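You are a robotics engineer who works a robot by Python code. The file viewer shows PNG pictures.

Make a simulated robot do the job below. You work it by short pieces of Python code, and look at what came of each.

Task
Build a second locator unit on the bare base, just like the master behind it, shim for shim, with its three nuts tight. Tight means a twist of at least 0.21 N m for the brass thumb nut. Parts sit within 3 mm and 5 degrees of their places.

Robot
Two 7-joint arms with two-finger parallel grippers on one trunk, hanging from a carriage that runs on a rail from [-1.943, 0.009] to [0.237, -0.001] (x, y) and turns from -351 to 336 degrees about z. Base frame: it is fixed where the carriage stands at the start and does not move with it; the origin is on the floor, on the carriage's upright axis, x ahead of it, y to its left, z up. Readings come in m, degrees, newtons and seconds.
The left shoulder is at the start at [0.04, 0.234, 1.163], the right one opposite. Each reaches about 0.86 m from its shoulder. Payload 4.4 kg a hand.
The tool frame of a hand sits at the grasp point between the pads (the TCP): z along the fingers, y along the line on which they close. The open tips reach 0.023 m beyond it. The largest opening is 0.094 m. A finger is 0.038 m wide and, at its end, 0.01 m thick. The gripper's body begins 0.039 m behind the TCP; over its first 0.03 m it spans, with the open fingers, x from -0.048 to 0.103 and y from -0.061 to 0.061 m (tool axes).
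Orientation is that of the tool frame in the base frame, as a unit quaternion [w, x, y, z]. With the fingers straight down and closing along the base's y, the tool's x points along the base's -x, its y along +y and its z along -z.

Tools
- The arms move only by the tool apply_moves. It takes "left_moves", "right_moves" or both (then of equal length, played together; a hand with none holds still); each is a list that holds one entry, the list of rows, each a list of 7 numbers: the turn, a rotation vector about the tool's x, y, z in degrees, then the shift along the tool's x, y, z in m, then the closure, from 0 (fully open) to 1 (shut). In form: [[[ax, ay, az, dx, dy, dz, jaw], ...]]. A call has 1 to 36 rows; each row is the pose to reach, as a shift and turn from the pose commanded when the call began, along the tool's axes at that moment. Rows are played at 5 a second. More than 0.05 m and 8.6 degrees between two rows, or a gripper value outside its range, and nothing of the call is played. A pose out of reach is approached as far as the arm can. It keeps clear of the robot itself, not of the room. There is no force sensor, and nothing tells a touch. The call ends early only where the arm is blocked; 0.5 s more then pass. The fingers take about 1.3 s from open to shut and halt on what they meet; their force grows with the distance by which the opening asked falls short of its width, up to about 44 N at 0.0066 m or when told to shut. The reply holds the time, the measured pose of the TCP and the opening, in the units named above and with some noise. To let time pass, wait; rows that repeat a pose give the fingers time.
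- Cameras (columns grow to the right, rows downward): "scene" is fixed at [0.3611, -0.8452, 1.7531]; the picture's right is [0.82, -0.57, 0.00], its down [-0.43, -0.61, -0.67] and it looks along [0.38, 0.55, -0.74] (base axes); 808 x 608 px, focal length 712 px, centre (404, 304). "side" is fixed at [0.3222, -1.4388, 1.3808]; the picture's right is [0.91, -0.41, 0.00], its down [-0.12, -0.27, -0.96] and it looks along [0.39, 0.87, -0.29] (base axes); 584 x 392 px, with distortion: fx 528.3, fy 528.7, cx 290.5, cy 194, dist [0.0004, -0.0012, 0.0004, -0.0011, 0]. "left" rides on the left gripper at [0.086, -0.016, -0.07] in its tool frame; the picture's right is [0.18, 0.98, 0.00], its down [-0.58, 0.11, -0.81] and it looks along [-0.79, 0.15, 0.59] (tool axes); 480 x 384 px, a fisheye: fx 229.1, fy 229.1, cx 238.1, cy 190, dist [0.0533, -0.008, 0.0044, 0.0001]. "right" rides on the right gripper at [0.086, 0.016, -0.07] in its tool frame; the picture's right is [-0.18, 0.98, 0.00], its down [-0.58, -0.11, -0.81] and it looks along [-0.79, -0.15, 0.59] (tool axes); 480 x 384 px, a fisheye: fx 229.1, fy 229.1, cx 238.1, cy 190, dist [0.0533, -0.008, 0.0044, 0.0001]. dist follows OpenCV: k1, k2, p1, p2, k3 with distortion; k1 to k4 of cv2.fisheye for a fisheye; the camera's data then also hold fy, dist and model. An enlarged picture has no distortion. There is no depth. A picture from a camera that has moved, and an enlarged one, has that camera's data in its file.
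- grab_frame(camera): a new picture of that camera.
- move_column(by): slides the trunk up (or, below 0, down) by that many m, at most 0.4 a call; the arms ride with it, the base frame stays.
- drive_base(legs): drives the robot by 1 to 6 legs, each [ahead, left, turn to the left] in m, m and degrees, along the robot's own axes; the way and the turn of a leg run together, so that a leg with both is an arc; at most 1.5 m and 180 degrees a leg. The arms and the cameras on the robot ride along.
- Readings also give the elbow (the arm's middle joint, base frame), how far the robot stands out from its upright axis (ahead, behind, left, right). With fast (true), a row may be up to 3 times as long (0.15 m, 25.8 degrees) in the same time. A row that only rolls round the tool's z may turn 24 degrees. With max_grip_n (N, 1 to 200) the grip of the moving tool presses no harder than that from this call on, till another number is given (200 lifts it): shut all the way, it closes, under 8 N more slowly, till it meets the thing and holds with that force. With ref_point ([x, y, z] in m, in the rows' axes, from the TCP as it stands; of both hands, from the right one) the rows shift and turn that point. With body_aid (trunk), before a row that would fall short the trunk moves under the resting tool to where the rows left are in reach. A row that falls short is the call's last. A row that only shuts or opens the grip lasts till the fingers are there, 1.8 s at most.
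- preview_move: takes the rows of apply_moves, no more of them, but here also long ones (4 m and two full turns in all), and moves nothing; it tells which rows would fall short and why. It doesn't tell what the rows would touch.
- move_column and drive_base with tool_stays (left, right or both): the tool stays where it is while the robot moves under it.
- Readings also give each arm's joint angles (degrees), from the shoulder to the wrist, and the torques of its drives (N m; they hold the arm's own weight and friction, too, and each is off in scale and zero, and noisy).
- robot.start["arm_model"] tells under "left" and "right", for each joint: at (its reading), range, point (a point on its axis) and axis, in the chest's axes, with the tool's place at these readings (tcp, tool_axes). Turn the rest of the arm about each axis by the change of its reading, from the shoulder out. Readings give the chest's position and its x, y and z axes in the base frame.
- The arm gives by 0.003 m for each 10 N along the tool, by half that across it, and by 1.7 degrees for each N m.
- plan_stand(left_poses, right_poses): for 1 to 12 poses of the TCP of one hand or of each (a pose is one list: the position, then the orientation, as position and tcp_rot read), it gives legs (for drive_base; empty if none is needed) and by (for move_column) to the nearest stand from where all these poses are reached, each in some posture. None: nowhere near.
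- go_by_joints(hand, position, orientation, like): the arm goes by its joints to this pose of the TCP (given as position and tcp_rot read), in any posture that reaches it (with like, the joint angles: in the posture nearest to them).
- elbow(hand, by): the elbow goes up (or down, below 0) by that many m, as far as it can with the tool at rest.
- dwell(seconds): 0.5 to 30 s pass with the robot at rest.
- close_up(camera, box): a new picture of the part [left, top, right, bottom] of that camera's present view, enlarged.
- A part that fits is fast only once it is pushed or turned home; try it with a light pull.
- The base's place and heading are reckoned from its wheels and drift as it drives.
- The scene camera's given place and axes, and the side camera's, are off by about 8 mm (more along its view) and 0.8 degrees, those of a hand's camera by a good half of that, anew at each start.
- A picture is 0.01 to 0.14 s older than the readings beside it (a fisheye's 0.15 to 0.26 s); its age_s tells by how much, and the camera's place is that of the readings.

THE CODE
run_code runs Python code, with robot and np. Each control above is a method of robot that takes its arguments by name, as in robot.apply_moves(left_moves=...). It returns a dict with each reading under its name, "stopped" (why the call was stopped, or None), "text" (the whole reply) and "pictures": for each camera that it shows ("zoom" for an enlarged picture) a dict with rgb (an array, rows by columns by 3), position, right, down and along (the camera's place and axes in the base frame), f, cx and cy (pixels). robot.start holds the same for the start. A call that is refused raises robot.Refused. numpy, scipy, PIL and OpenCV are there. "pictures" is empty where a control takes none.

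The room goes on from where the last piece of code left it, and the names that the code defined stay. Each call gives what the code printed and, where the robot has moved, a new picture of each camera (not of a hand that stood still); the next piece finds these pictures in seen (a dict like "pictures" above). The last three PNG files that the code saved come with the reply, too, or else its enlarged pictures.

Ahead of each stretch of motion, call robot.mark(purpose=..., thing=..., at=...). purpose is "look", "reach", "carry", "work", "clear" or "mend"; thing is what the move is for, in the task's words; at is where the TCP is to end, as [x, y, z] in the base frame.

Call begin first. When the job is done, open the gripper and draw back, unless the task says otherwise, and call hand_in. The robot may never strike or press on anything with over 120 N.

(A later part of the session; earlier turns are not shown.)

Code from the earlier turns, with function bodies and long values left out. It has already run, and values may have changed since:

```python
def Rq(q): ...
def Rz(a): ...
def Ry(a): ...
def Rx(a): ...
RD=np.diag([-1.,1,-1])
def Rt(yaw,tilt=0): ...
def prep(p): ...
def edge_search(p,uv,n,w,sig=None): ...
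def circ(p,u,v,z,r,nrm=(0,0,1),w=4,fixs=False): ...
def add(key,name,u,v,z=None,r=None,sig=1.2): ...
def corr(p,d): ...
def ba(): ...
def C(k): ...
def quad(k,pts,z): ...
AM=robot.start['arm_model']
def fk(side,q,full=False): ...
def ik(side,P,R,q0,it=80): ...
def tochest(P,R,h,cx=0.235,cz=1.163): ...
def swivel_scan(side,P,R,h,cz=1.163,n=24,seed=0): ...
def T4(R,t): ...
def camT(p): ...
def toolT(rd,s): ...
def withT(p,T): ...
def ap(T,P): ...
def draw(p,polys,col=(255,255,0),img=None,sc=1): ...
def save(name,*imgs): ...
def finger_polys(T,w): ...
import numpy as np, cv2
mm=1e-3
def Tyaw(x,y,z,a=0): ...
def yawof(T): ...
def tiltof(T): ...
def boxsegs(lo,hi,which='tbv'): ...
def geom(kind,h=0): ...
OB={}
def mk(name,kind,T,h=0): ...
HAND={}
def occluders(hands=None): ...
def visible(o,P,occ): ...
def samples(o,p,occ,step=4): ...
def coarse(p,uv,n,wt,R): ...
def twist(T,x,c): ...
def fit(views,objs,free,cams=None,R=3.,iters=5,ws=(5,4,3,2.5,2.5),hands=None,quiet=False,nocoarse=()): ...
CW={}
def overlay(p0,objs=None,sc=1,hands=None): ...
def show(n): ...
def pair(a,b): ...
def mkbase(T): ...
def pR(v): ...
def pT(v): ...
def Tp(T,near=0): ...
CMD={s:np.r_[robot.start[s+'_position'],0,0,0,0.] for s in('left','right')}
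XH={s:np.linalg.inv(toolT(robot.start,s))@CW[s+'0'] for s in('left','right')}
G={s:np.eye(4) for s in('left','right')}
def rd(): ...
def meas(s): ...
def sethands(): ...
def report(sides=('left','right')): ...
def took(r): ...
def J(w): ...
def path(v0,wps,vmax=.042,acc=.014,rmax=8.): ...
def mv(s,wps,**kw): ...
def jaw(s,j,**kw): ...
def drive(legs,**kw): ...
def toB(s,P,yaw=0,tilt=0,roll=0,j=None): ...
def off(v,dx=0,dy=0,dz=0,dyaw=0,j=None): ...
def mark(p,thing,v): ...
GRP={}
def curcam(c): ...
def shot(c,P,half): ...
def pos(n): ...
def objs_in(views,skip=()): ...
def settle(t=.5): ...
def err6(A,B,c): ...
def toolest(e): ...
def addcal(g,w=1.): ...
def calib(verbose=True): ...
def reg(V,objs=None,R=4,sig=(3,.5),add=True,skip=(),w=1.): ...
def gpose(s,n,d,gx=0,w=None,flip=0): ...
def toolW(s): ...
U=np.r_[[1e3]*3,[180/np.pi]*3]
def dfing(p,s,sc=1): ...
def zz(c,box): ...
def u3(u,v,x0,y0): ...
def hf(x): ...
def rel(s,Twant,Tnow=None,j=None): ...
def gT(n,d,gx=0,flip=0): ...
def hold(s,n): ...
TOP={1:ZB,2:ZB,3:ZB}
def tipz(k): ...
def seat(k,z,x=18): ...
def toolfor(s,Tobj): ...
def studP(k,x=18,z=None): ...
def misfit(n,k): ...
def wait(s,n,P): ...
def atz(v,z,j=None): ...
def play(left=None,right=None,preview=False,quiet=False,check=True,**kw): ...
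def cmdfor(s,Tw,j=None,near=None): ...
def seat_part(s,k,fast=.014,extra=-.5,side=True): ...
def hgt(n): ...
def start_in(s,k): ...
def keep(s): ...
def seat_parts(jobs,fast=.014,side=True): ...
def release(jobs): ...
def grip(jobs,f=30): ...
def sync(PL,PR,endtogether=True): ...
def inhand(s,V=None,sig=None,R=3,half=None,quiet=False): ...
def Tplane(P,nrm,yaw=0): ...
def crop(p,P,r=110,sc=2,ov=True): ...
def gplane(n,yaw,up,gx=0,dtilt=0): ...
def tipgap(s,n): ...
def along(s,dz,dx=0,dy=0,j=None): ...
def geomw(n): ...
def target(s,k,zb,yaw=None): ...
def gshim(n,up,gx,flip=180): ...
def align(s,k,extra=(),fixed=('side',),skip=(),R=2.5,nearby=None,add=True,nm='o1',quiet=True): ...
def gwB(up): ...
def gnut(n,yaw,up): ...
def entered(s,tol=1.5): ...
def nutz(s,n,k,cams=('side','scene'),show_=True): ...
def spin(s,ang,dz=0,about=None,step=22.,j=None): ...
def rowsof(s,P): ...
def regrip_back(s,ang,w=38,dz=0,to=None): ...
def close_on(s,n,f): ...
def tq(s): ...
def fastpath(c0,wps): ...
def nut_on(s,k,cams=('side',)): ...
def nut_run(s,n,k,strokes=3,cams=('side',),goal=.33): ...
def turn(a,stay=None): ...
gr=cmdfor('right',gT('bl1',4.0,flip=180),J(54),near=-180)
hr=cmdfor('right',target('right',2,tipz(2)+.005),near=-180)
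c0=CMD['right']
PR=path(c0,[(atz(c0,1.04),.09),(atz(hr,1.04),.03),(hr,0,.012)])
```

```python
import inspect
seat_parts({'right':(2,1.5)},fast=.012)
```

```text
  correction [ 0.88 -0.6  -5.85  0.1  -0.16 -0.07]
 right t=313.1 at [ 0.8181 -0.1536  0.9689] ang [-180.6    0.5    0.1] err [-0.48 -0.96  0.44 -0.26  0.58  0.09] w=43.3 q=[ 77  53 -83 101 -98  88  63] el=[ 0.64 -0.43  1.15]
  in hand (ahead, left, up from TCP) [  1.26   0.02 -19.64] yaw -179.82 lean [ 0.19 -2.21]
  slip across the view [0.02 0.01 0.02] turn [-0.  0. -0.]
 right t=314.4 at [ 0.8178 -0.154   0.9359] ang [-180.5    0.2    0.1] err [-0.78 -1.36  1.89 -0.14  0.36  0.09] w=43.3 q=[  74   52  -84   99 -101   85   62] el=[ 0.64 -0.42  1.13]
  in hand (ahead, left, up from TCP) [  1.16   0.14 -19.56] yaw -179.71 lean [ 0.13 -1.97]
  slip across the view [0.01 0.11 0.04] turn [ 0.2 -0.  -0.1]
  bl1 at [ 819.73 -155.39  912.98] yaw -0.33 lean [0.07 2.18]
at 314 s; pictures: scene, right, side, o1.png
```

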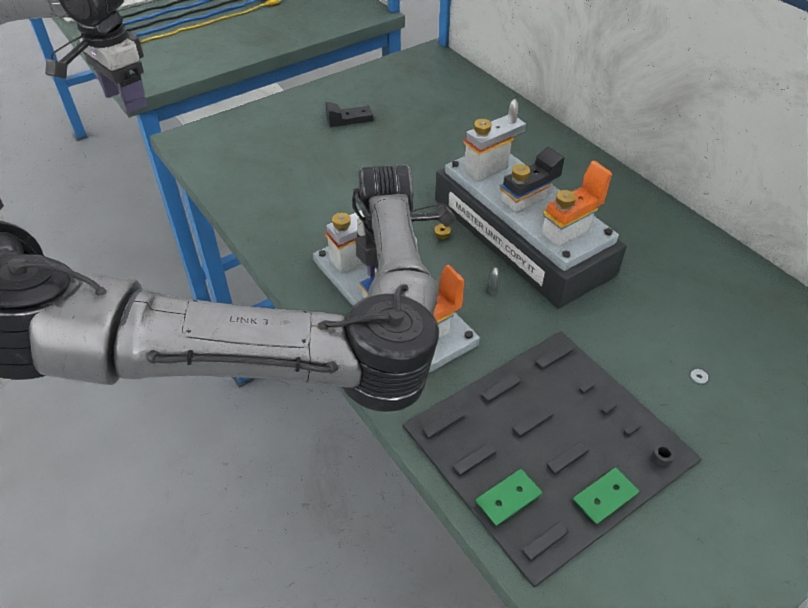

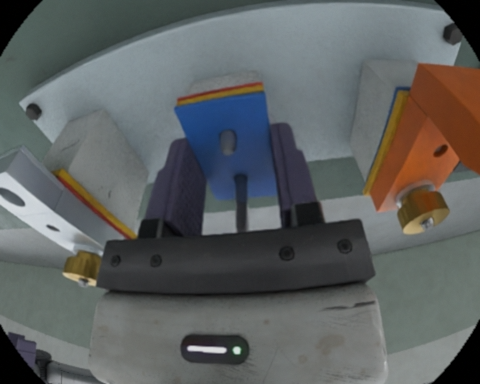

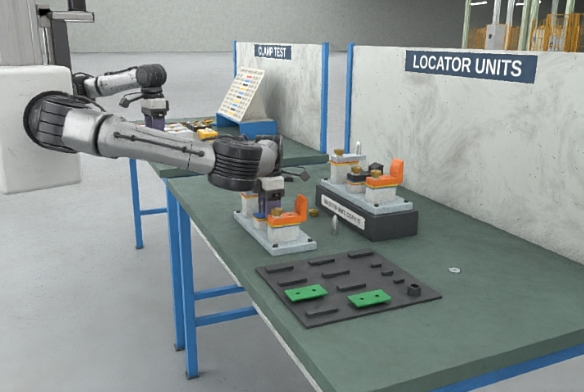

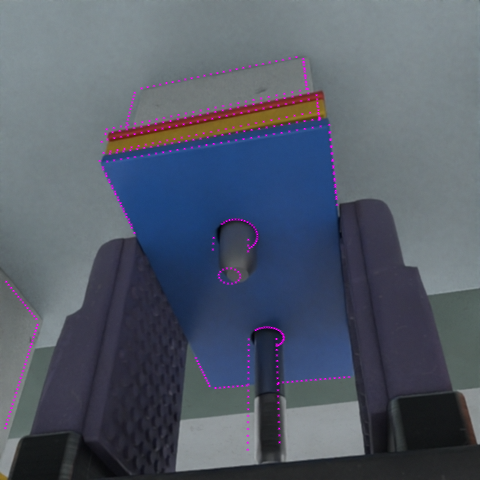

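```python
release({'right':(54,2)})
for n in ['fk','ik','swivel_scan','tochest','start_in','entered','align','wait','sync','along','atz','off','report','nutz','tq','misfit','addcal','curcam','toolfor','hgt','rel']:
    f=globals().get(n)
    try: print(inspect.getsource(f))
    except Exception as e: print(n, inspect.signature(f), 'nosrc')
print(TOP);print(rd())
print(OB['black'].keys(), OB['black']['T'])
```

```text
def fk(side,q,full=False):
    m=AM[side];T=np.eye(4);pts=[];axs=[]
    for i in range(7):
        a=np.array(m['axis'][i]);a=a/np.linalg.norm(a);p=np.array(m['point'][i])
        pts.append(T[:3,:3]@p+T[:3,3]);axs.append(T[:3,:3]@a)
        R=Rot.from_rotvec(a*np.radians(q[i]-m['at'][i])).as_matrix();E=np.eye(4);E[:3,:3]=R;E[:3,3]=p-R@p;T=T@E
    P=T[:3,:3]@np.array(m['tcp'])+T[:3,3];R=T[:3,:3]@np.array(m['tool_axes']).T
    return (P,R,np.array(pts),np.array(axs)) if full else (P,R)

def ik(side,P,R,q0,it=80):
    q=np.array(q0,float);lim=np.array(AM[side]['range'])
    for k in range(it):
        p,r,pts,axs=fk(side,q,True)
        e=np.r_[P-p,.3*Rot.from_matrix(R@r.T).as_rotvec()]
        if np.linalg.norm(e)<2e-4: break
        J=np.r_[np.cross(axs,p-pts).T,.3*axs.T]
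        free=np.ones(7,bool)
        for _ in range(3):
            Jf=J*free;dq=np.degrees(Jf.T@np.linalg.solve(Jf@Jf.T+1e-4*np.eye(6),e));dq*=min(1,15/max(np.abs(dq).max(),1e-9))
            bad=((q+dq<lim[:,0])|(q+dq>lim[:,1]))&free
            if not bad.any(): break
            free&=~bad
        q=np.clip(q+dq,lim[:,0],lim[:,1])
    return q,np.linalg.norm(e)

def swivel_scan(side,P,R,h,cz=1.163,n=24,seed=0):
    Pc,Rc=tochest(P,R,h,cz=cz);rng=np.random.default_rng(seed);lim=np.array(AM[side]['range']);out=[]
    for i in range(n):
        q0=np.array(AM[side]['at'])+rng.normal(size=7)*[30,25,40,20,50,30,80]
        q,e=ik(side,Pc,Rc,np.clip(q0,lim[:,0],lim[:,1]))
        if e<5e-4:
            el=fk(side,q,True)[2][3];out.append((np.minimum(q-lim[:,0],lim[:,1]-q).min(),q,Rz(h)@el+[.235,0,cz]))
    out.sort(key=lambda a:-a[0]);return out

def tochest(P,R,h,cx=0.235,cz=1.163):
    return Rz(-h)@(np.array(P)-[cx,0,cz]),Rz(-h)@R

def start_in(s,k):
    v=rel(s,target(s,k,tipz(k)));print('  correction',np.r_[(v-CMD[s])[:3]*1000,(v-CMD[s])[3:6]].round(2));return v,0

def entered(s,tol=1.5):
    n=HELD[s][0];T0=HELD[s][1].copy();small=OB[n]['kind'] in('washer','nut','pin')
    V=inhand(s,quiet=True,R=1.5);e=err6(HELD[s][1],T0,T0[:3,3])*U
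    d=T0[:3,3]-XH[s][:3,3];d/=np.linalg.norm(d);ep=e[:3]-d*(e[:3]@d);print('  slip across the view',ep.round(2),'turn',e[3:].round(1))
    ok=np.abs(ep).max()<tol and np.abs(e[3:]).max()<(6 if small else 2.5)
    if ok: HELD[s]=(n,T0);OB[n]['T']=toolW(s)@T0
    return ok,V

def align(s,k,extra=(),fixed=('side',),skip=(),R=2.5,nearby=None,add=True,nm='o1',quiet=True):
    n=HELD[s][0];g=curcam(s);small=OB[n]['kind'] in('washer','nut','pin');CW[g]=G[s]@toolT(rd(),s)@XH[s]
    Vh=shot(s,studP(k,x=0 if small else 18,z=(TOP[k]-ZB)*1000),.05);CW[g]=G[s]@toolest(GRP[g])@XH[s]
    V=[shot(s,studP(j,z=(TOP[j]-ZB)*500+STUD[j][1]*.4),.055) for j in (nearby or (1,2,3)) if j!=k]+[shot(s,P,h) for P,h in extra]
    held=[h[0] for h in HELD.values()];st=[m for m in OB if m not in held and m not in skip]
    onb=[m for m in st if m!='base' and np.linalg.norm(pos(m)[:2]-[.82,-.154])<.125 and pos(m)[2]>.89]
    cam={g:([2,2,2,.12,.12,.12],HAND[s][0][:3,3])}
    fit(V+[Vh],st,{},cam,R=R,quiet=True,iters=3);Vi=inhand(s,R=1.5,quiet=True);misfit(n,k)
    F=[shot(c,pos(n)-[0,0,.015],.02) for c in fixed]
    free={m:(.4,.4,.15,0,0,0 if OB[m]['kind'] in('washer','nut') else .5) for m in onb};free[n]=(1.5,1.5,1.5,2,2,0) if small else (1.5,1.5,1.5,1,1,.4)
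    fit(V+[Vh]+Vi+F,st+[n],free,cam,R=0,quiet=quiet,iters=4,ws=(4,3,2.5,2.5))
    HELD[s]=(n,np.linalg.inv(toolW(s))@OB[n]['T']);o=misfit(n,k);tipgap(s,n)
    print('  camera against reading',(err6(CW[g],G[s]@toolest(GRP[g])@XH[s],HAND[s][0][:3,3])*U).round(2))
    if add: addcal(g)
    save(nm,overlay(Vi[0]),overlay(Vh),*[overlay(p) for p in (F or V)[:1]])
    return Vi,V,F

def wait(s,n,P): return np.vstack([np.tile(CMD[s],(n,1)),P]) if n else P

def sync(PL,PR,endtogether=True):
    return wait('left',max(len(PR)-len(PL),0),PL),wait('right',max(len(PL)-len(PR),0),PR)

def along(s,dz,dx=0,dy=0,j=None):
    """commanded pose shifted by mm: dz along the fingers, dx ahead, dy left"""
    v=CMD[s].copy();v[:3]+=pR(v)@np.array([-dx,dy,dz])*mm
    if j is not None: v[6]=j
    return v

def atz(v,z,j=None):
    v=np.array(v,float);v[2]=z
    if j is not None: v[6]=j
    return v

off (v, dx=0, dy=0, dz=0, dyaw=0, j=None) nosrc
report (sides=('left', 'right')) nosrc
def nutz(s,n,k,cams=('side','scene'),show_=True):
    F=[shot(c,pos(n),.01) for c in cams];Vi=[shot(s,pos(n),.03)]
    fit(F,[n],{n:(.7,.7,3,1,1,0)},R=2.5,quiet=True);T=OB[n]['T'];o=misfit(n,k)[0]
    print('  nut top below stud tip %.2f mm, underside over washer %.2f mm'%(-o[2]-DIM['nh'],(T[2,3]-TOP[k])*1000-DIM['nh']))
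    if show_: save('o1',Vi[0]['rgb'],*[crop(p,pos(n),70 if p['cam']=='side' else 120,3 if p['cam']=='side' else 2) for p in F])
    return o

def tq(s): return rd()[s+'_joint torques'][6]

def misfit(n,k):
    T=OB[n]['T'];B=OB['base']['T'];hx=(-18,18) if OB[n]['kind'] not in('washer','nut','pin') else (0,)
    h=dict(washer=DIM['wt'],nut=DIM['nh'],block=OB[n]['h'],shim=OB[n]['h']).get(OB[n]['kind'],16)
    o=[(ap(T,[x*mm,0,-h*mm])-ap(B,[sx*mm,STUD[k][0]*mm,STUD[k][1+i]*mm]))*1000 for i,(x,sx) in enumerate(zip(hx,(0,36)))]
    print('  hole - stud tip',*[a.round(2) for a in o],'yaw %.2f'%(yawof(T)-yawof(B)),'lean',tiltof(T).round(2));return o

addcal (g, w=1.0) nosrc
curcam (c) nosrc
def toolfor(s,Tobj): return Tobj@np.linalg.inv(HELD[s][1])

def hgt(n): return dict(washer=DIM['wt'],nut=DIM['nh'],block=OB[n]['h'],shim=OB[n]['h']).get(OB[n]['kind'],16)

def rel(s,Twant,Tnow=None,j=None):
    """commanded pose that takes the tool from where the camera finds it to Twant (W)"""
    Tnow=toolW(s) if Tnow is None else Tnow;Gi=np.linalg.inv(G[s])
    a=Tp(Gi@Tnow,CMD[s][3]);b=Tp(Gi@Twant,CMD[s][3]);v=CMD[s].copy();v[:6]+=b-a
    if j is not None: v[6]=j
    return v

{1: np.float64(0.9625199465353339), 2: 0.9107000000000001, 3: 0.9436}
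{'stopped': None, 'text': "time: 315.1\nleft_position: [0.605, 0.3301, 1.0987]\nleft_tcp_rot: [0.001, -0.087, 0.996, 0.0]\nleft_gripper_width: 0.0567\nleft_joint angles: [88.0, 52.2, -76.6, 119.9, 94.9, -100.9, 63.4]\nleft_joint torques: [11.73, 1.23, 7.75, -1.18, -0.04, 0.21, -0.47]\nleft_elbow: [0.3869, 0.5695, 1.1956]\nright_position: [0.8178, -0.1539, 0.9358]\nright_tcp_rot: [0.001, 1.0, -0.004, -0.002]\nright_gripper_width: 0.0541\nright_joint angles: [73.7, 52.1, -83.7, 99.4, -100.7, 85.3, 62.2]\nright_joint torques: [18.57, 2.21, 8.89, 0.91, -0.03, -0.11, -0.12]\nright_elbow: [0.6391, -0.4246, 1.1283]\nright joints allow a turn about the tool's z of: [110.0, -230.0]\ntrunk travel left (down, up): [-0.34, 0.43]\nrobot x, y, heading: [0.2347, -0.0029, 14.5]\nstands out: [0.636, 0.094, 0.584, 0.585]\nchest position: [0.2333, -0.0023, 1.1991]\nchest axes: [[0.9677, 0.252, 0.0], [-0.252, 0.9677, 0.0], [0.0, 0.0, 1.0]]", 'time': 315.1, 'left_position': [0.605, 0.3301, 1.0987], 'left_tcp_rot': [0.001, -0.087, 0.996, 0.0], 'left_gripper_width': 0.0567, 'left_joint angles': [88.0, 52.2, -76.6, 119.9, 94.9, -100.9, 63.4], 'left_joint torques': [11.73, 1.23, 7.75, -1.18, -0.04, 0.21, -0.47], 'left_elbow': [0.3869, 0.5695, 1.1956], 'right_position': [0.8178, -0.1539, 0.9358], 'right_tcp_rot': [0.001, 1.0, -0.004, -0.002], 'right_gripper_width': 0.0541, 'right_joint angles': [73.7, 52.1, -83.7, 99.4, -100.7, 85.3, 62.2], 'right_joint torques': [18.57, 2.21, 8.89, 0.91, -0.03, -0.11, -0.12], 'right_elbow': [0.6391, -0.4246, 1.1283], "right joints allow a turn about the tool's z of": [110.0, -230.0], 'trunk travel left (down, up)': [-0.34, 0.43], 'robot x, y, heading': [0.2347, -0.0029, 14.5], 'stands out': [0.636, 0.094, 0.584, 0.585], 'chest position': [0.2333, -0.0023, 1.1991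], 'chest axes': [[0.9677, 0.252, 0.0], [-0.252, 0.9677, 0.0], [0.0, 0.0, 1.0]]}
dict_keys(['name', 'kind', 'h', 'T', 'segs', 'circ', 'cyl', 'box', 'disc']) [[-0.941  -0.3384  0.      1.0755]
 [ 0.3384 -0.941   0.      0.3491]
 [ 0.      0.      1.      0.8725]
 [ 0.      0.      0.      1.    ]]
at 315 s; pictures: scene, right, side
```

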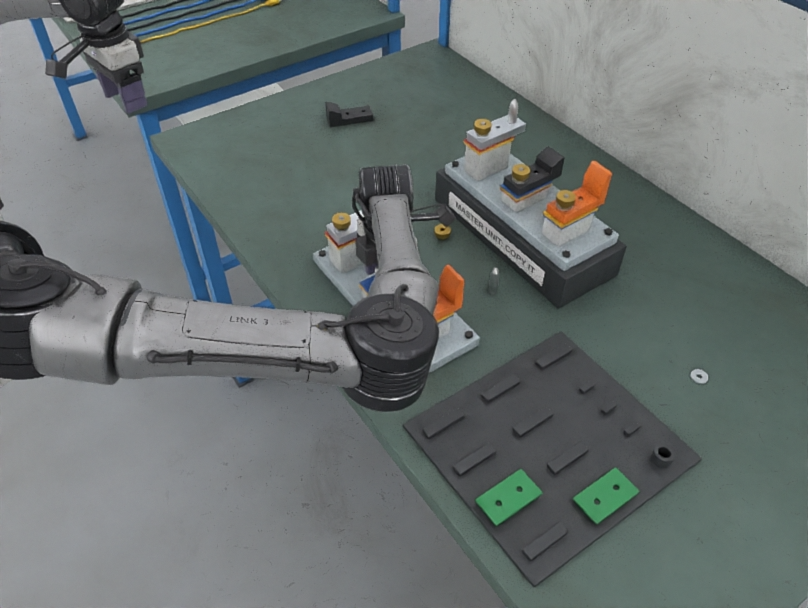

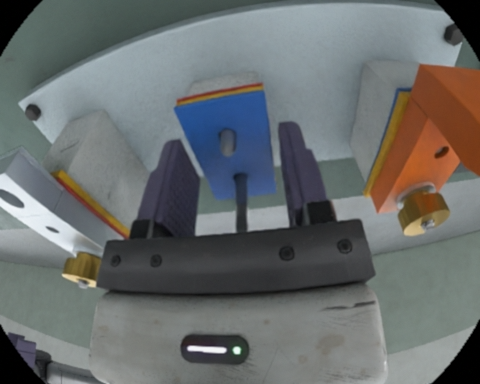

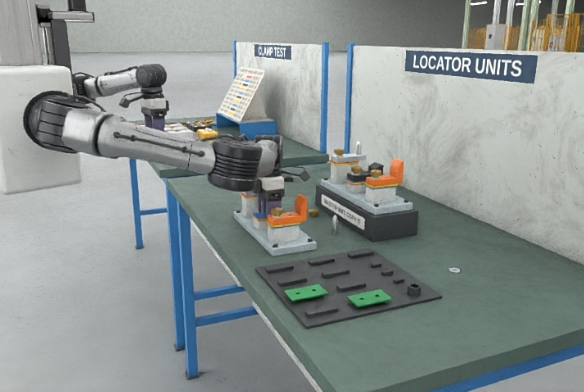

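```python
V=[shot('scene',pos('black'),.06),shot('side',pos('black'),.06)]
save('o1',*[overlay(p) for p in V])
print(OB['black']['box'], OB['black']['h'])
print(np.array(AM['left']['range']))
q0=rd()['left_joint angles']
Tg=gT('black',11,15);print(Tp(Tg,160))
for h in (-30,-40,-50,-60,-70):
  for cz in (1.199,1.10):
    out=[]
    for T in (Tg,T4(RD,[0.8167,-0.154,0.94])):
        Pc,Rc=tochest(T[:3,3],T[:3,:3],h,cz=cz)
        best=None
        for j7 in (-150,-60,60,150):
            q,e=ik('left',Pc,Rc,np.r_[q0[:6],j7],200)
            if best is None or e<best[1]-1e-4: best=(q,e)
        out.append((best[0].round(0),round(best[1]*1000,1)))
    print(h,cz,*out)
```

```text
[((-36, -20, -16), (40, 20, 0)), ((40, -20, -16), (62, 20, 23))] 0
[[ -66.  170.]
 [ -23.  147.]
 [-147.  147.]
 [   2.  144.]
 [-164.  164.]
 [-115.  115.]
 [-172.  172.]]
[  1.0614   0.3541   0.8845 160.2221  -0.       0.    ]
-30 1.199 (array([ 71.,  49., -79.,  12.,  90., -77., 153.]), np.float64(8.7)) (array([ 109.,   20., -138.,   86.,  -64.,   52., -100.]), np.float64(0.1))
-30 1.1 (array([ 81.,  55., -80.,  24.,  85., -87., 159.]), np.float64(0.1)) (array([ 85.,  32., -82.,  88.,  85., -95.,  86.]), np.float64(0.0))
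-40 1.199 (array([ 66.,  69., -88.,  30., 103., -73., 159.]), np.float64(0.0)) (array([ 73.,  46., -81.,  96.,  78., -88.,  90.]), np.float64(0.0))
-40 1.1 (array([ 77.,  76., -82.,  41.,  92., -84., 165.]), np.float64(0.0)) (array([ 84.,  47., -81.,  99.,  86., -95.,  91.]), np.float64(0.0))
-50 1.199 (array([  68.,   85., -106.,   39.,  120.,  -66.,  158.]), np.float64(0.1)) (array([ 71.,  61., -82., 105.,  79., -85.,  94.]), np.float64(0.1))
-50 1.1 (array([ 77.,  92., -91.,  48., 100., -80., 165.]), np.float64(0.2)) (array([ 83.,  63., -80., 108.,  88., -94.,  95.]), np.float64(0.1))
-60 1.199 (array([  90.,   98., -135.,   40.,  127.,  -63.,  154.]), np.float64(0.1)) (array([ 70.,  77., -84., 113.,  81., -80.,  97.]), np.float64(0.0))
-60 1.1 (array([  84.,  106., -101.,   49.,  102.,  -79.,  162.]), np.float64(0.0)) (array([ 81.,  79., -79., 115.,  89., -92.,  97.]), np.float64(0.0))
-70 1.199 (array([ 106.,  114., -129.,   35.,  107.,  -71.,  151.]), np.float64(0.0)) (array([ 69.,  93., -86., 119.,  82., -74.,  97.]), np.float64(0.0))
-70 1.1 (array([  91.,  118., -103.,   45.,   98.,  -82.,  156.]), np.float64(0.0)) (array([ 79.,  95., -80., 121.,  91., -89.,  96.]), np.float64(0.0))
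at 315 s; pictures: o1.png
```

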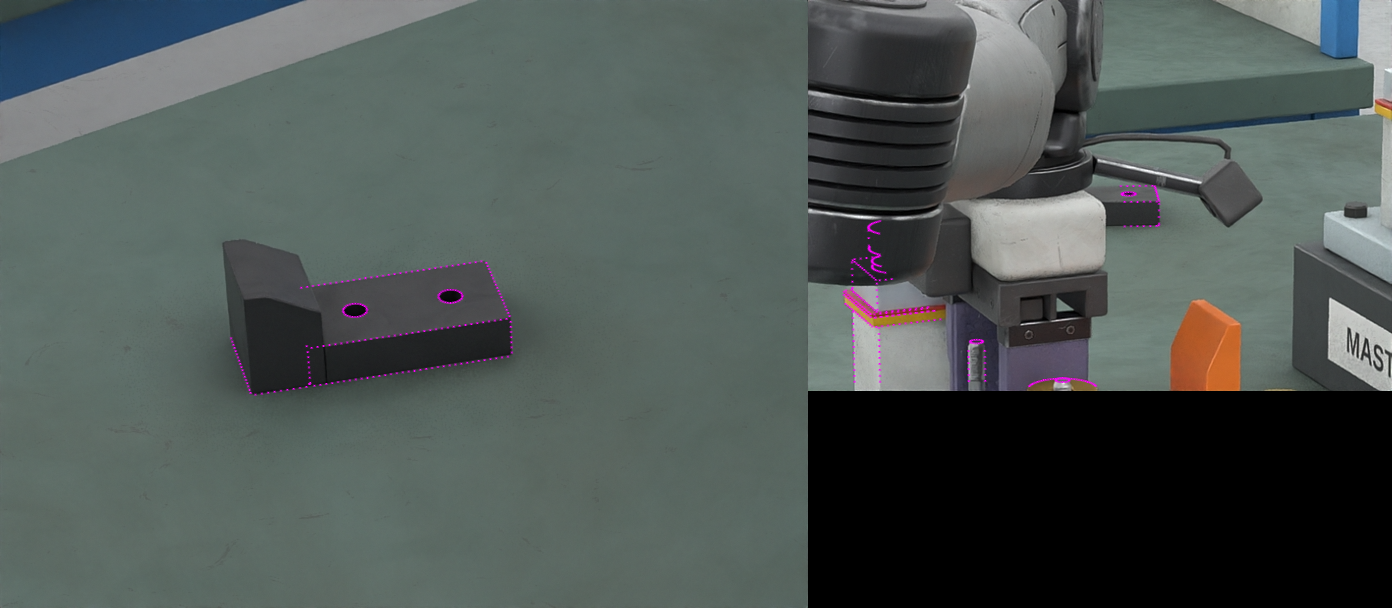

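```python
mark('clear','blue shim',np.array([0.68,-0.28,1.10]))
c=CMD['right']
PR=path(c,[(atz(c,1.05),.04,.035),(np.array([0.68,-0.28,1.10,-190,0,0,c[6]]),0,.042)])
PL=path(CMD['left'],[(np.array([0.84,0.338,1.06,110,0,0,J(60)]),0,.042)])
print(len(PL),len(PR))
play(left=PL,right=PR)
mark('reach','black locator',cmdfor('left',gT('black',11,15),near=160))
turn(-60,'left')
```

```text
16 11
 left t=318.6 at [0.8393 0.3391 1.0618] ang [110.2  -0.1  -0.1] err [-0.7   1.1   1.8   0.2  -0.09 -0.07] w=59.5 q=[ 86  23 -79  61  82 -97 133] el=[0.53 0.44 1.19]
 right t=318.6 at [ 0.6806 -0.2786  1.1006] ang [-190.     0.1    0.1] err [0.6  1.4  0.6  0.02 0.1  0.12] w=54.1 q=[ 85  82 -73 129 -83 100  73] el=[ 0.51 -0.55  1.21]
carriage [ 0.2347 -0.0029 14.5   ] -> [  0.2322  -0.0035 -45.2   ] [0.2339, -0.0001, 1.1963] None
 left t=327.9 at [0.8397 0.341  1.0607] ang [110.   -0.1  -0.1] err [-0.3   3.    0.7  -0.05 -0.09 -0.07] w=59.5 q=[ 79 122 -81 109  95 -87 142] el=[0.55 0.49 1.24]
 right t=327.9 at [ 0.2165 -0.5262  1.1021] ang [-249.8    0.2   -0. ] err [-1.    0.74  2.1  -0.1   0.16 -0.03] w=54.1 q=[ 88  81 -76 129 -82 100  73] el=[-0.1  -0.51  1.2 ]
at 328 s; pictures: scene, right, left, side
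```

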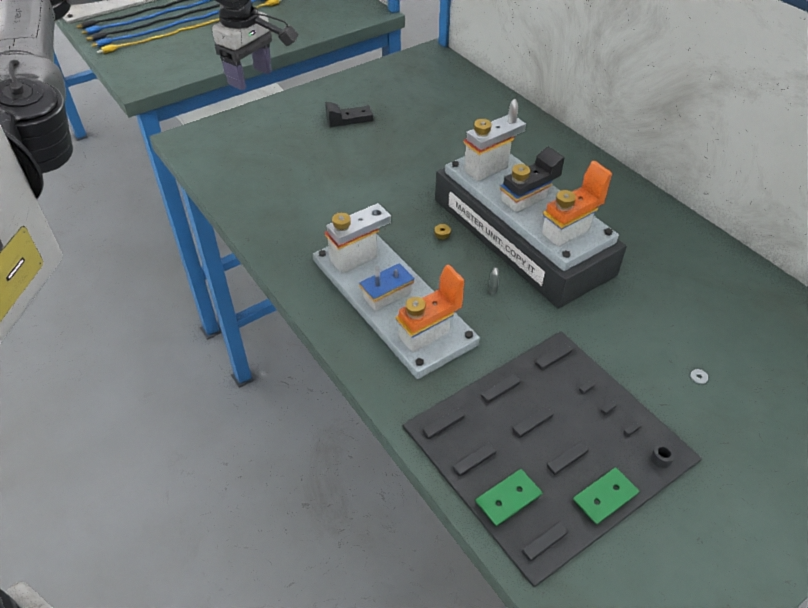

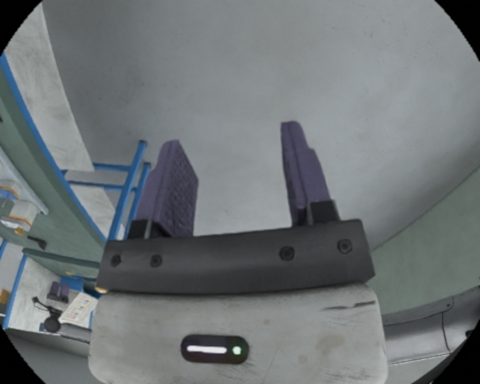

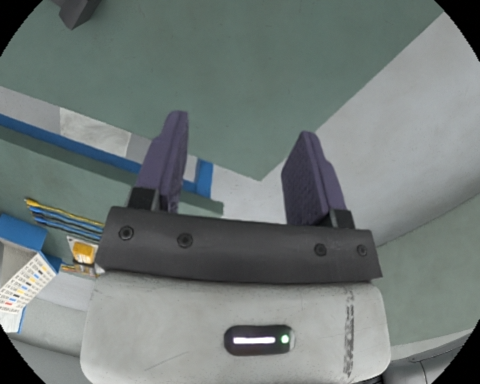

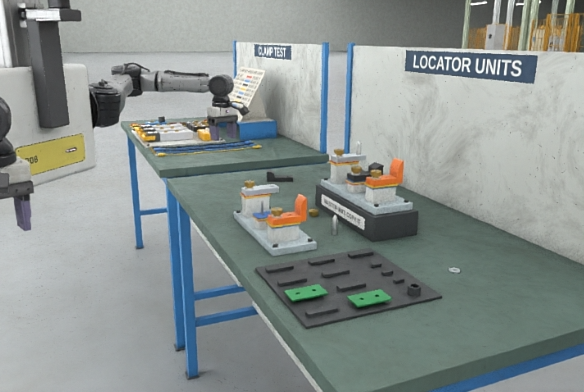

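```python
a=shot('scene',studP(2,z=30),.075);b=shot('scene',np.array([1.125,-.15,.99]),.085)
c1=shot('side',studP(2,z=40),.07);d=shot('side',np.array([1.125,-.15,1.0]),.08)
save('o1',a['rgb'],b['rgb']);save('o2',c1['rgb'],d['rgb'])
vg=cmdfor('left',gT('black',11,15),J(60),near=160);print(vg)
P=path(CMD['left'],[(off(vg,dz=75),.04,.04),(off(vg,dz=45),0,.02)])
try: print(play(left=P,preview=True))
except Exception as e: print(e)
```

```text
[  1.0579   0.3556   0.8868 160.2513  -0.0008   0.1002   0.3617]
11 rows: every row is in reach
None
at 328 s; pictures: scene, side, o1.png, o2.png
```

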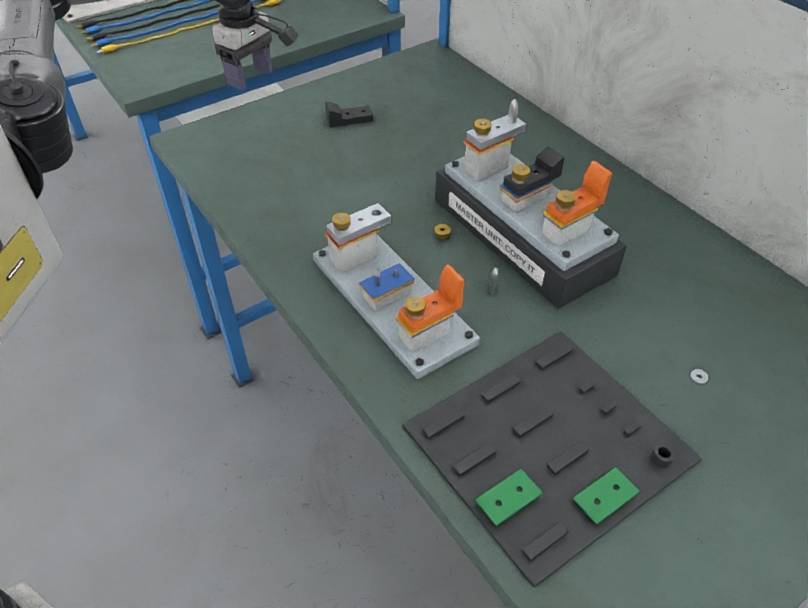

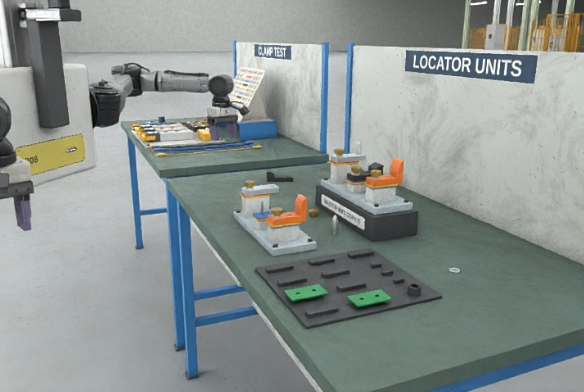

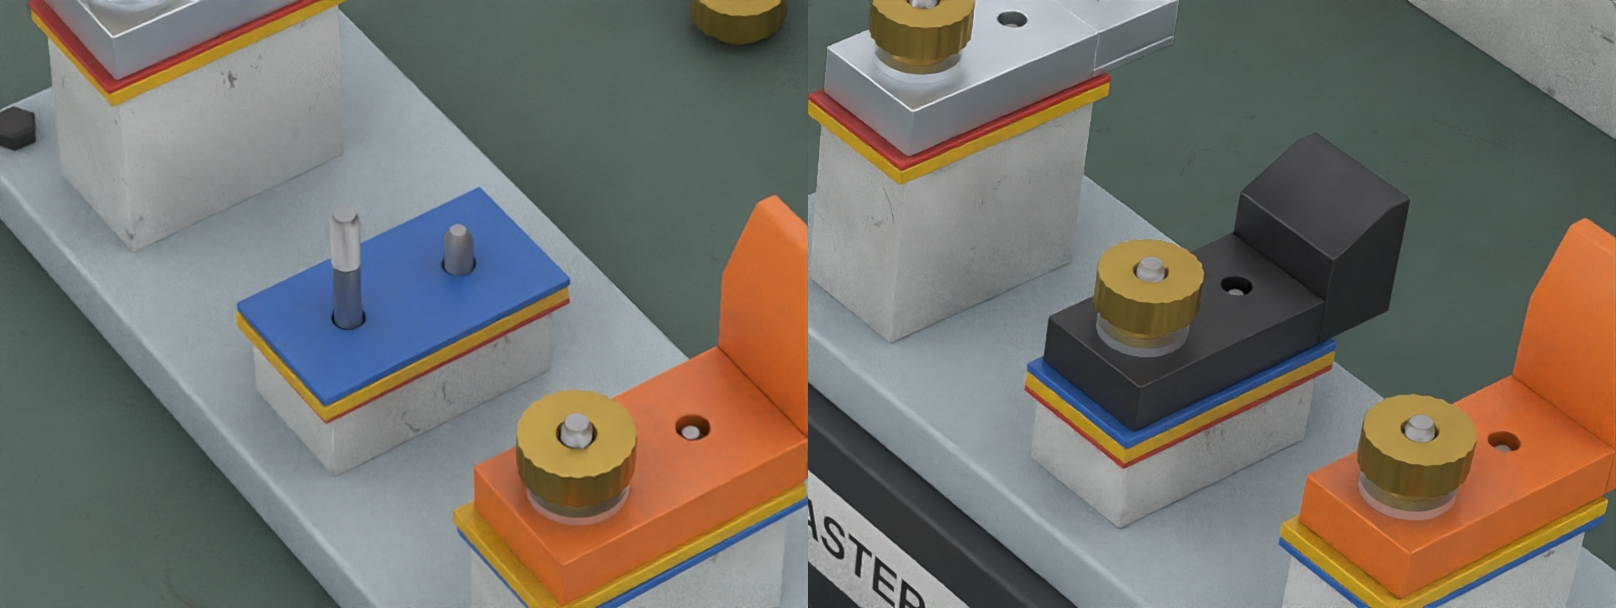

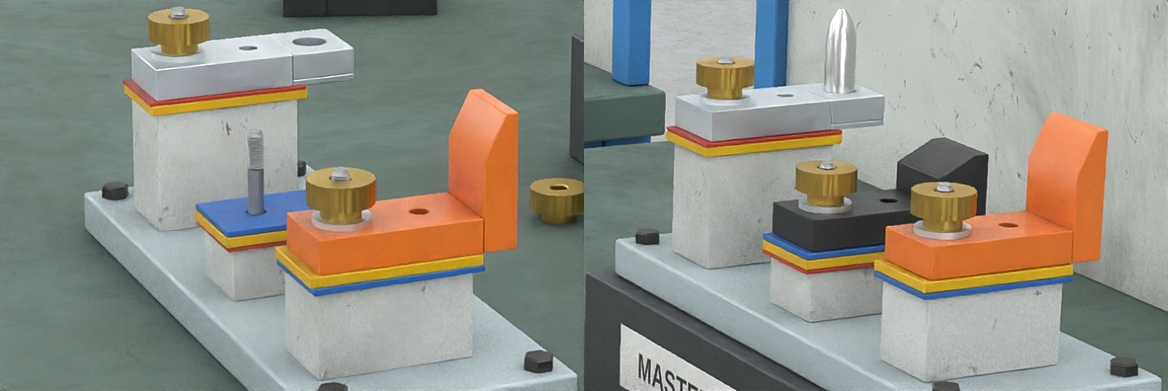

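```python
mark('reach','black locator',vg)
play(left=P);settle()
s='left';g=curcam(s)
Vh=[shot(s,pos('black'),.05)];F=[shot('scene',pos('black'),.05),shot('side',pos('black'),.05)]
save('o1',overlay(Vh[0]),overlay(F[0]),overlay(F[1]))
```

```text
left t=330.6 at [1.0576 0.3587 0.9336] ang [160.2  -0.4   0.5] err [-0.27  3.15  1.76 -0.06 -0.44  0.41] w=59.5 q=[ 69  83 -88  42 103 -75 163] el=[0.75 0.35 1.17]
at 331 s; pictures: scene, left, side, o1.png
```

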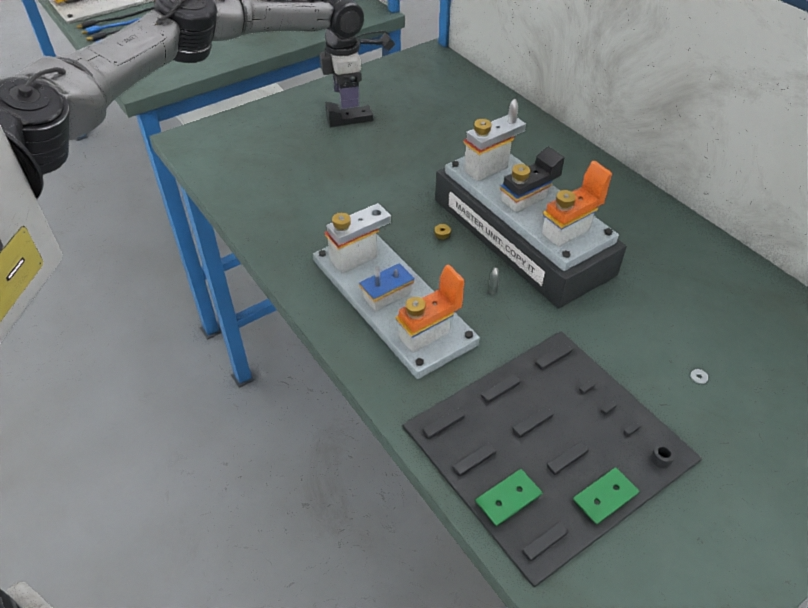

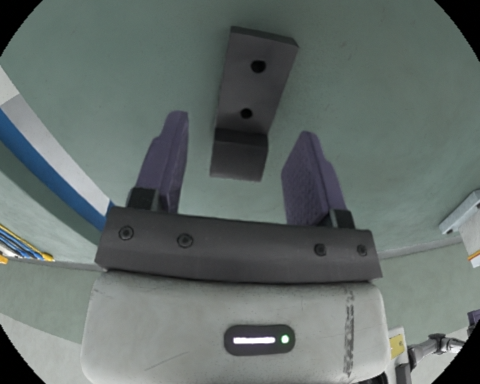

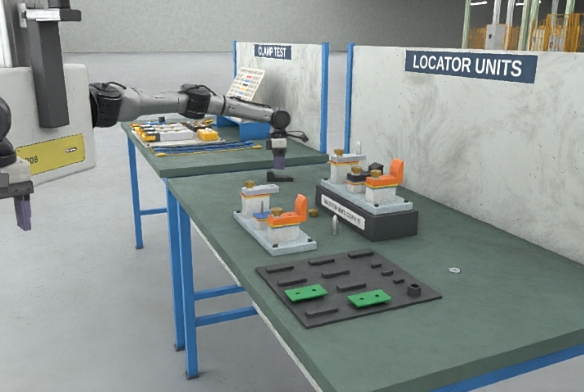

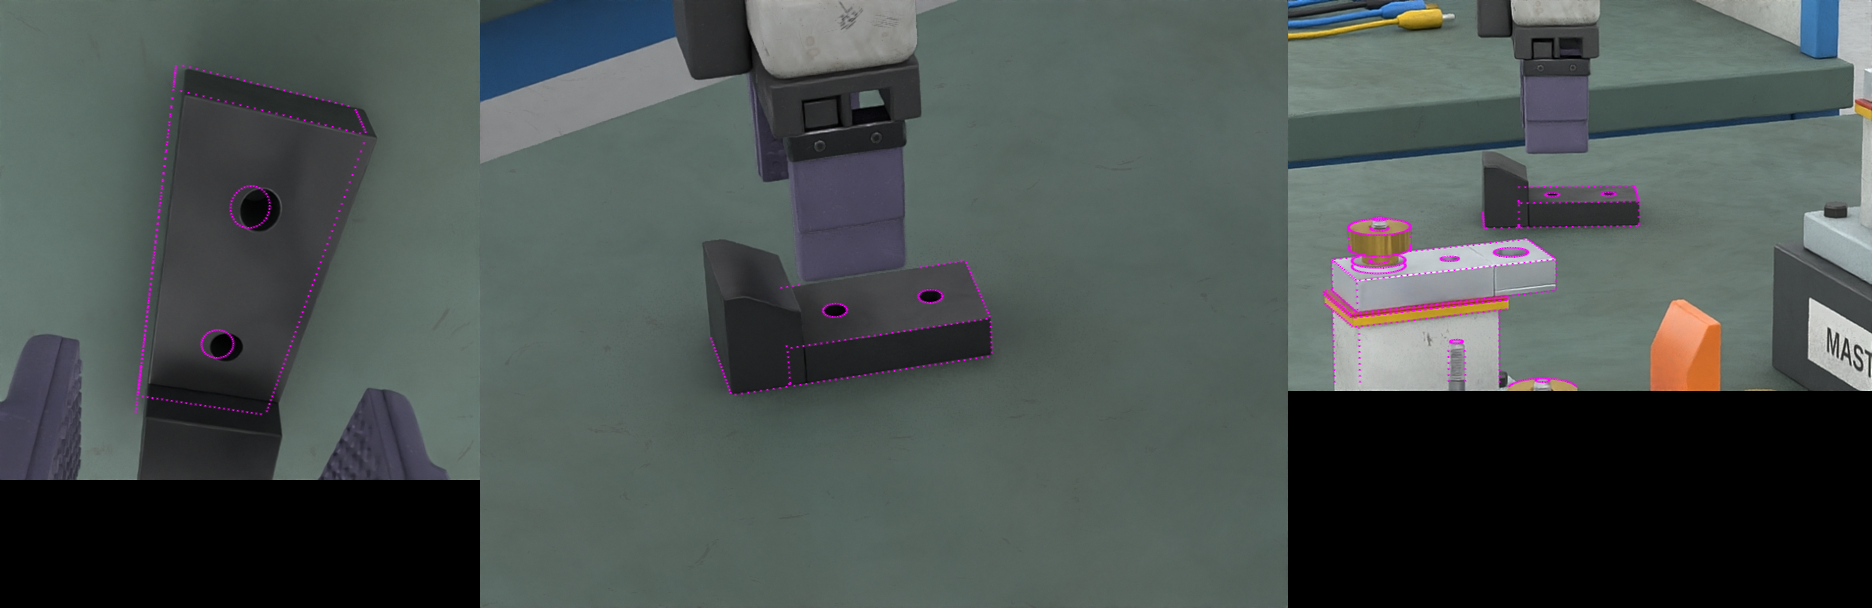

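```python
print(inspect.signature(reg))
fit(Vh,['black'],{}, {g:([3,3,2,.25,.25,.4],HAND[s][0][:3,3])},R=5)
print('camera against reading',(err6(CW[g],G[s]@toolest(GRP[g])@XH[s],HAND[s][0][:3,3])*U).round(2))
addcal(g);calib()
save('o1',overlay(Vh[0]))
vg=rel(s,gT('black',11,15));print(vg,CMD[s],cmdfor(s,gT('black',11,15),near=160))
tipgap(s,'black');
```

```text
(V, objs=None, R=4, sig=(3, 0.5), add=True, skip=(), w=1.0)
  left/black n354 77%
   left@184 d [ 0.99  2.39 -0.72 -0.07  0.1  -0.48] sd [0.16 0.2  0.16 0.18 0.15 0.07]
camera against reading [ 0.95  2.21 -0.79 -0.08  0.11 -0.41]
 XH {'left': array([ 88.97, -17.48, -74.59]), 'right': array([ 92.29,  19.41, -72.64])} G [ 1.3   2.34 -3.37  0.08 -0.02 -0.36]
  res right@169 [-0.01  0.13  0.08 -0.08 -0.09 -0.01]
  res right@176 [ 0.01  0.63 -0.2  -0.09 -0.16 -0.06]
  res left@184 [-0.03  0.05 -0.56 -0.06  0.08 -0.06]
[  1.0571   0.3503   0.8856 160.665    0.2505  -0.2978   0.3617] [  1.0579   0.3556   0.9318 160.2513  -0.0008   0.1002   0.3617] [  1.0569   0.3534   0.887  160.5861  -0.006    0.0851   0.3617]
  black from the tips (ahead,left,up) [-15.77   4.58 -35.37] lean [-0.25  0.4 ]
at 331 s; pictures: o1.png
```

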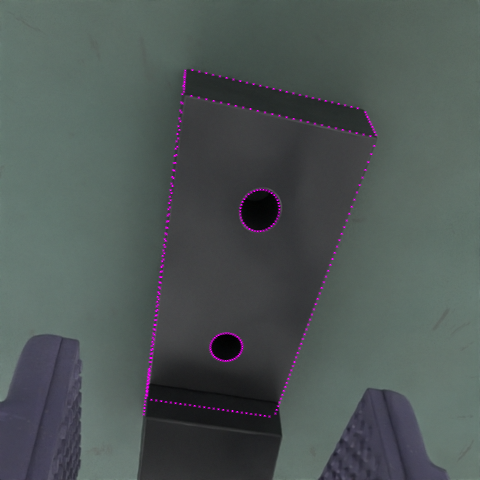

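```python
mark('reach','black locator',vg)
mv(s,[(off(vg,dz=22),.01,.02),(vg,0,.012)])
tipgap(s,'black')
grip({'left':'black'},30)
```

```text
left t=332.5 at [1.0562 0.3527 0.8854] ang [160.8   0.   -0.1] err [-0.89  2.36 -0.19  0.11 -0.23  0.18] w=59.5 q=[ 62  80 -90  39 109 -69 162] el=[0.75 0.33 1.15]
  black from the tips (ahead,left,up) [-15.45  -0.82  12.65] lean [ 0.02 -0.2 ]
 left t=333.6 at [1.0563 0.3531 0.8854] ang [160.8  -0.1  -0.1] err [-0.79  2.76 -0.19  0.11 -0.34  0.17] w=40.1 q=[ 62  80 -89  39 109 -69 162] el=[0.75 0.33 1.15]
  left/black n314 77%
   black d [-0.29 -0.62  0.56  0.46 -0.02  0.07] sd [0.05 0.03 0.08 0.27 0.14 0.1 ]
  in hand (ahead, left, up from TCP) [-15.4    0.27  -9.82] yaw -0.12 lean [-0.22  0.23]
at 334 s; pictures: scene, left, side, o1.png
```

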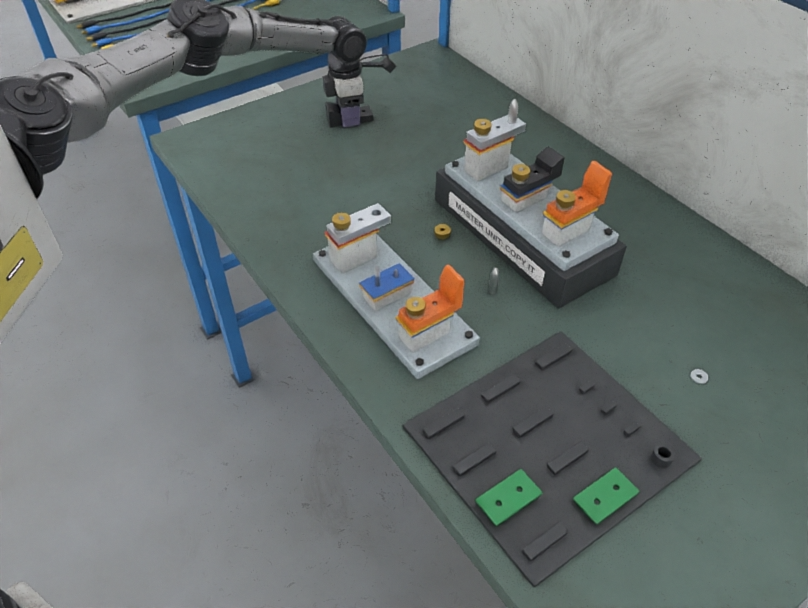

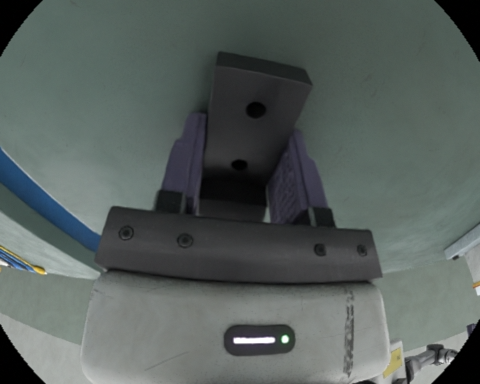

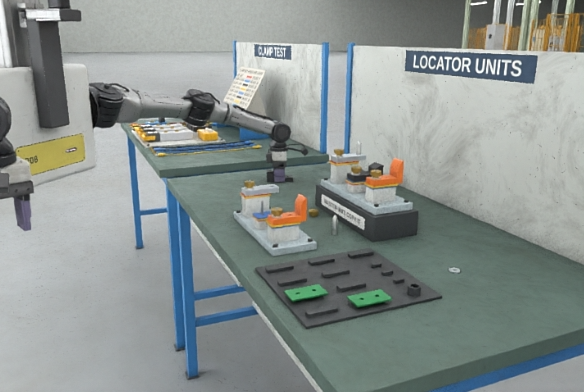

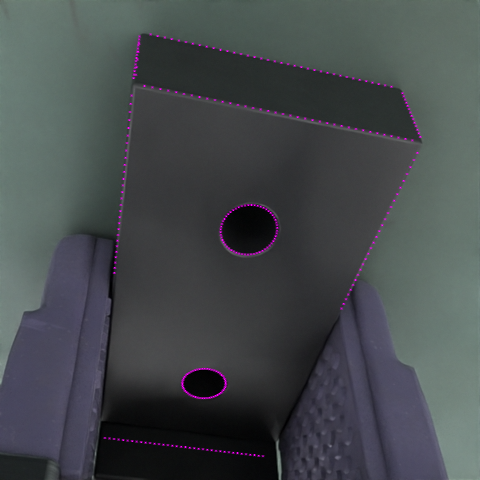

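```python
vh=cmdfor(s,target(s,2,tipz(2)+.006),near=0);print(vh)
vh[1]-=.002
c=CMD[s];mark('carry','black locator',off(vh,dz=-46))
mv(s,[(off(c,dz=50,dx=-5),.035,.025),(np.array([.92,.16,1.045,75,0,0,1]),.08,.042),(atz(vh,1.045),.04,.042),(off(vh,dz=15),0,.02),(vh,0,.01)])
settle()
R_=align('left',2,extra=[(pos('pin')-[0,0,.025],.04),(pos('nut3'),.03)],fixed=('side','scene'),R=4)
```

```text
[ 0.834  -0.1564  0.9862  0.1676 -0.2449  0.1434  1.    ]
 left t=340.1 at [ 0.8326 -0.1545  0.9868] ang [ 0.2 -0.2  0. ] err [-1.41  3.91  0.62  0.06  0.02 -0.14] w=40.1 q=[ 79  55 -82 100  84 -90  90] el=[0.8  0.17 1.15]
  in hand (ahead, left, up from TCP) [-15.39   0.26  -9.87] yaw 0.04 lean [-0.4  -0.33]
  hole - stud tip [ 0.98 -1.92  6.99] [ 0.98 -1.45 32.96] yaw 0.76 lean [-0.12 -0.49]
  hole - stud tip [ 0.99 -1.63  7.21] [ 0.99 -1.12 33.3 ] yaw 0.80 lean [-0.31 -0.01]
  black from the tips (ahead,left,up) [-15.54   0.31  13.46] lean [-0.62  0.03]
  camera against reading [ 1.9  -2.49  0.31  0.06  0.08  0.45]
at 341 s; pictures: scene, left, side, o1.png
```

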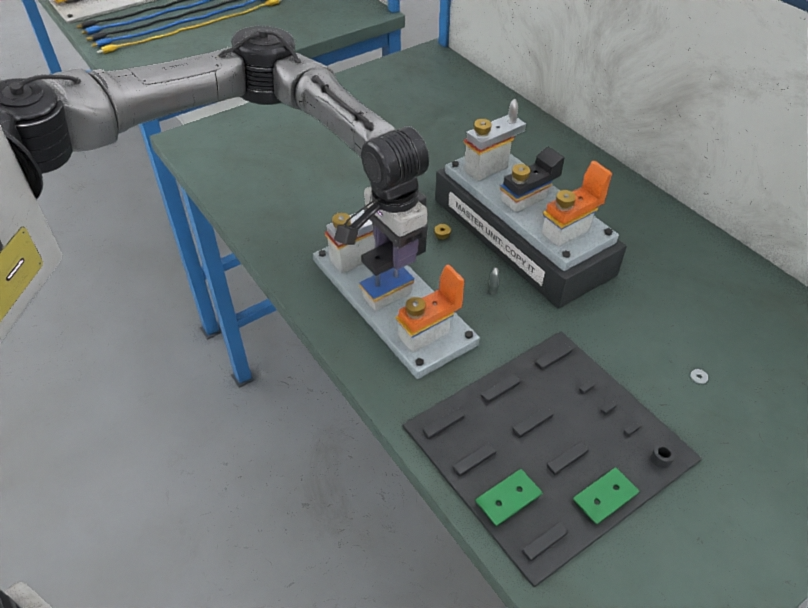

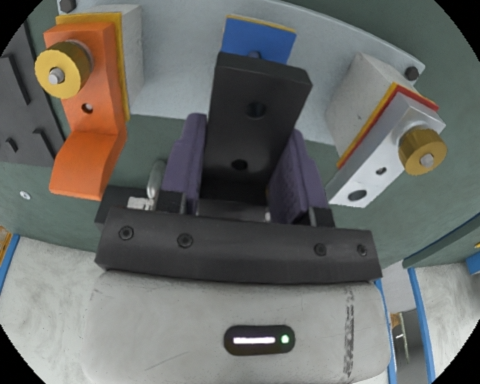

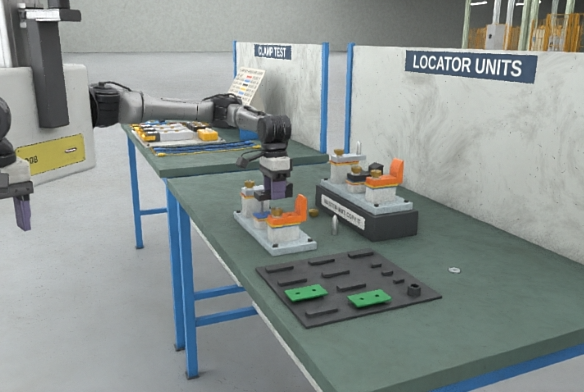

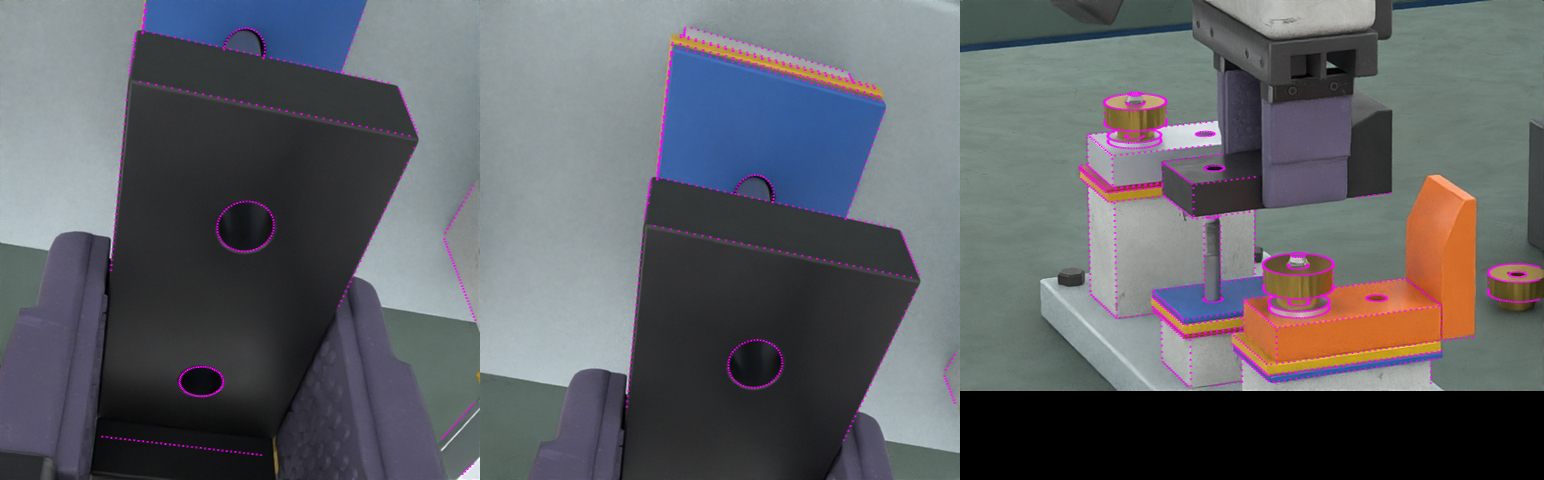

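```python
calib()
R_=align('left',2,extra=[(pos('pin')-[0,0,.025],.04)],fixed=('side','scene'),R=2.5,add=False)
seat_parts({'left':(2,-.3)},fast=.012)
```

```text
XH {'left': array([ 89.  , -17.63, -74.62]), 'right': array([ 92.29,  19.42, -72.63])} G [ 3.36  0.41 -3.35  0.08 -0.02 -0.1 ]
  res right@176 [ 0.01  0.64 -0.2  -0.09 -0.16 -0.07]
  res left@184 [ 0.18  0.67 -0.6  -0.05  0.08 -0.33]
  res left@188 [-0.17 -0.61  0.28  0.06  0.07  0.18]
  in hand (ahead, left, up from TCP) [-15.43   0.17  -9.87] yaw 0.16 lean [-0.45 -0.49]
  hole - stud tip [ 1.12 -1.5   6.83] [ 1.12 -0.98 32.83] yaw 0.83 lean [-0.15 -0.55]
  hole - stud tip [ 0.98 -1.63  7.19] [ 0.98 -1.2  33.26] yaw 0.67 lean [-0.27  0.05]
  black from the tips (ahead,left,up) [-15.59   0.11  13.49] lean [-0.57  0.08]
  camera against reading [-0.16 -0.56  0.24  0.05  0.07  0.18]
  correction [-0.87  1.2  -7.35 -0.67 -0.27  0.06]
 left t=341.9 at [ 0.8332 -0.1528  0.9735] ang [-0.7 -0.6 -0. ] err [ 0.06  4.41  1.67 -0.18 -0.06 -0.2 ] w=40.1 q=[ 77  55 -82  99  83 -88  88] el=[0.8  0.17 1.15]
  in hand (ahead, left, up from TCP) [-15.41   0.19  -9.93] yaw 0.16 lean [-0.49 -0.58]
  slip across the view [0.1  0.   0.09] turn [-0.7  0.1 -0.2]
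 left t=342.9 at [ 0.8327 -0.1526  0.9408] ang [-0.7 -0.2 -0.1] err [-0.44  4.61  2.62 -0.18  0.28 -0.32] w=40.1 q=[ 74  54 -84  98  80 -85  88] el=[0.8  0.17 1.14]
  in hand (ahead, left, up from TCP) [-15.38   0.33 -10.04] yaw -0.21 lean [-0.52  0.51]
  slip across the view [0.15 0.13 0.11] turn [0.4 0.  0.2]
  black at [ 820.42 -151.98  928.  ] yaw -0.77 lean [-0.36  0.12]
at 343 s; pictures: scene, left, side, o1.png
```

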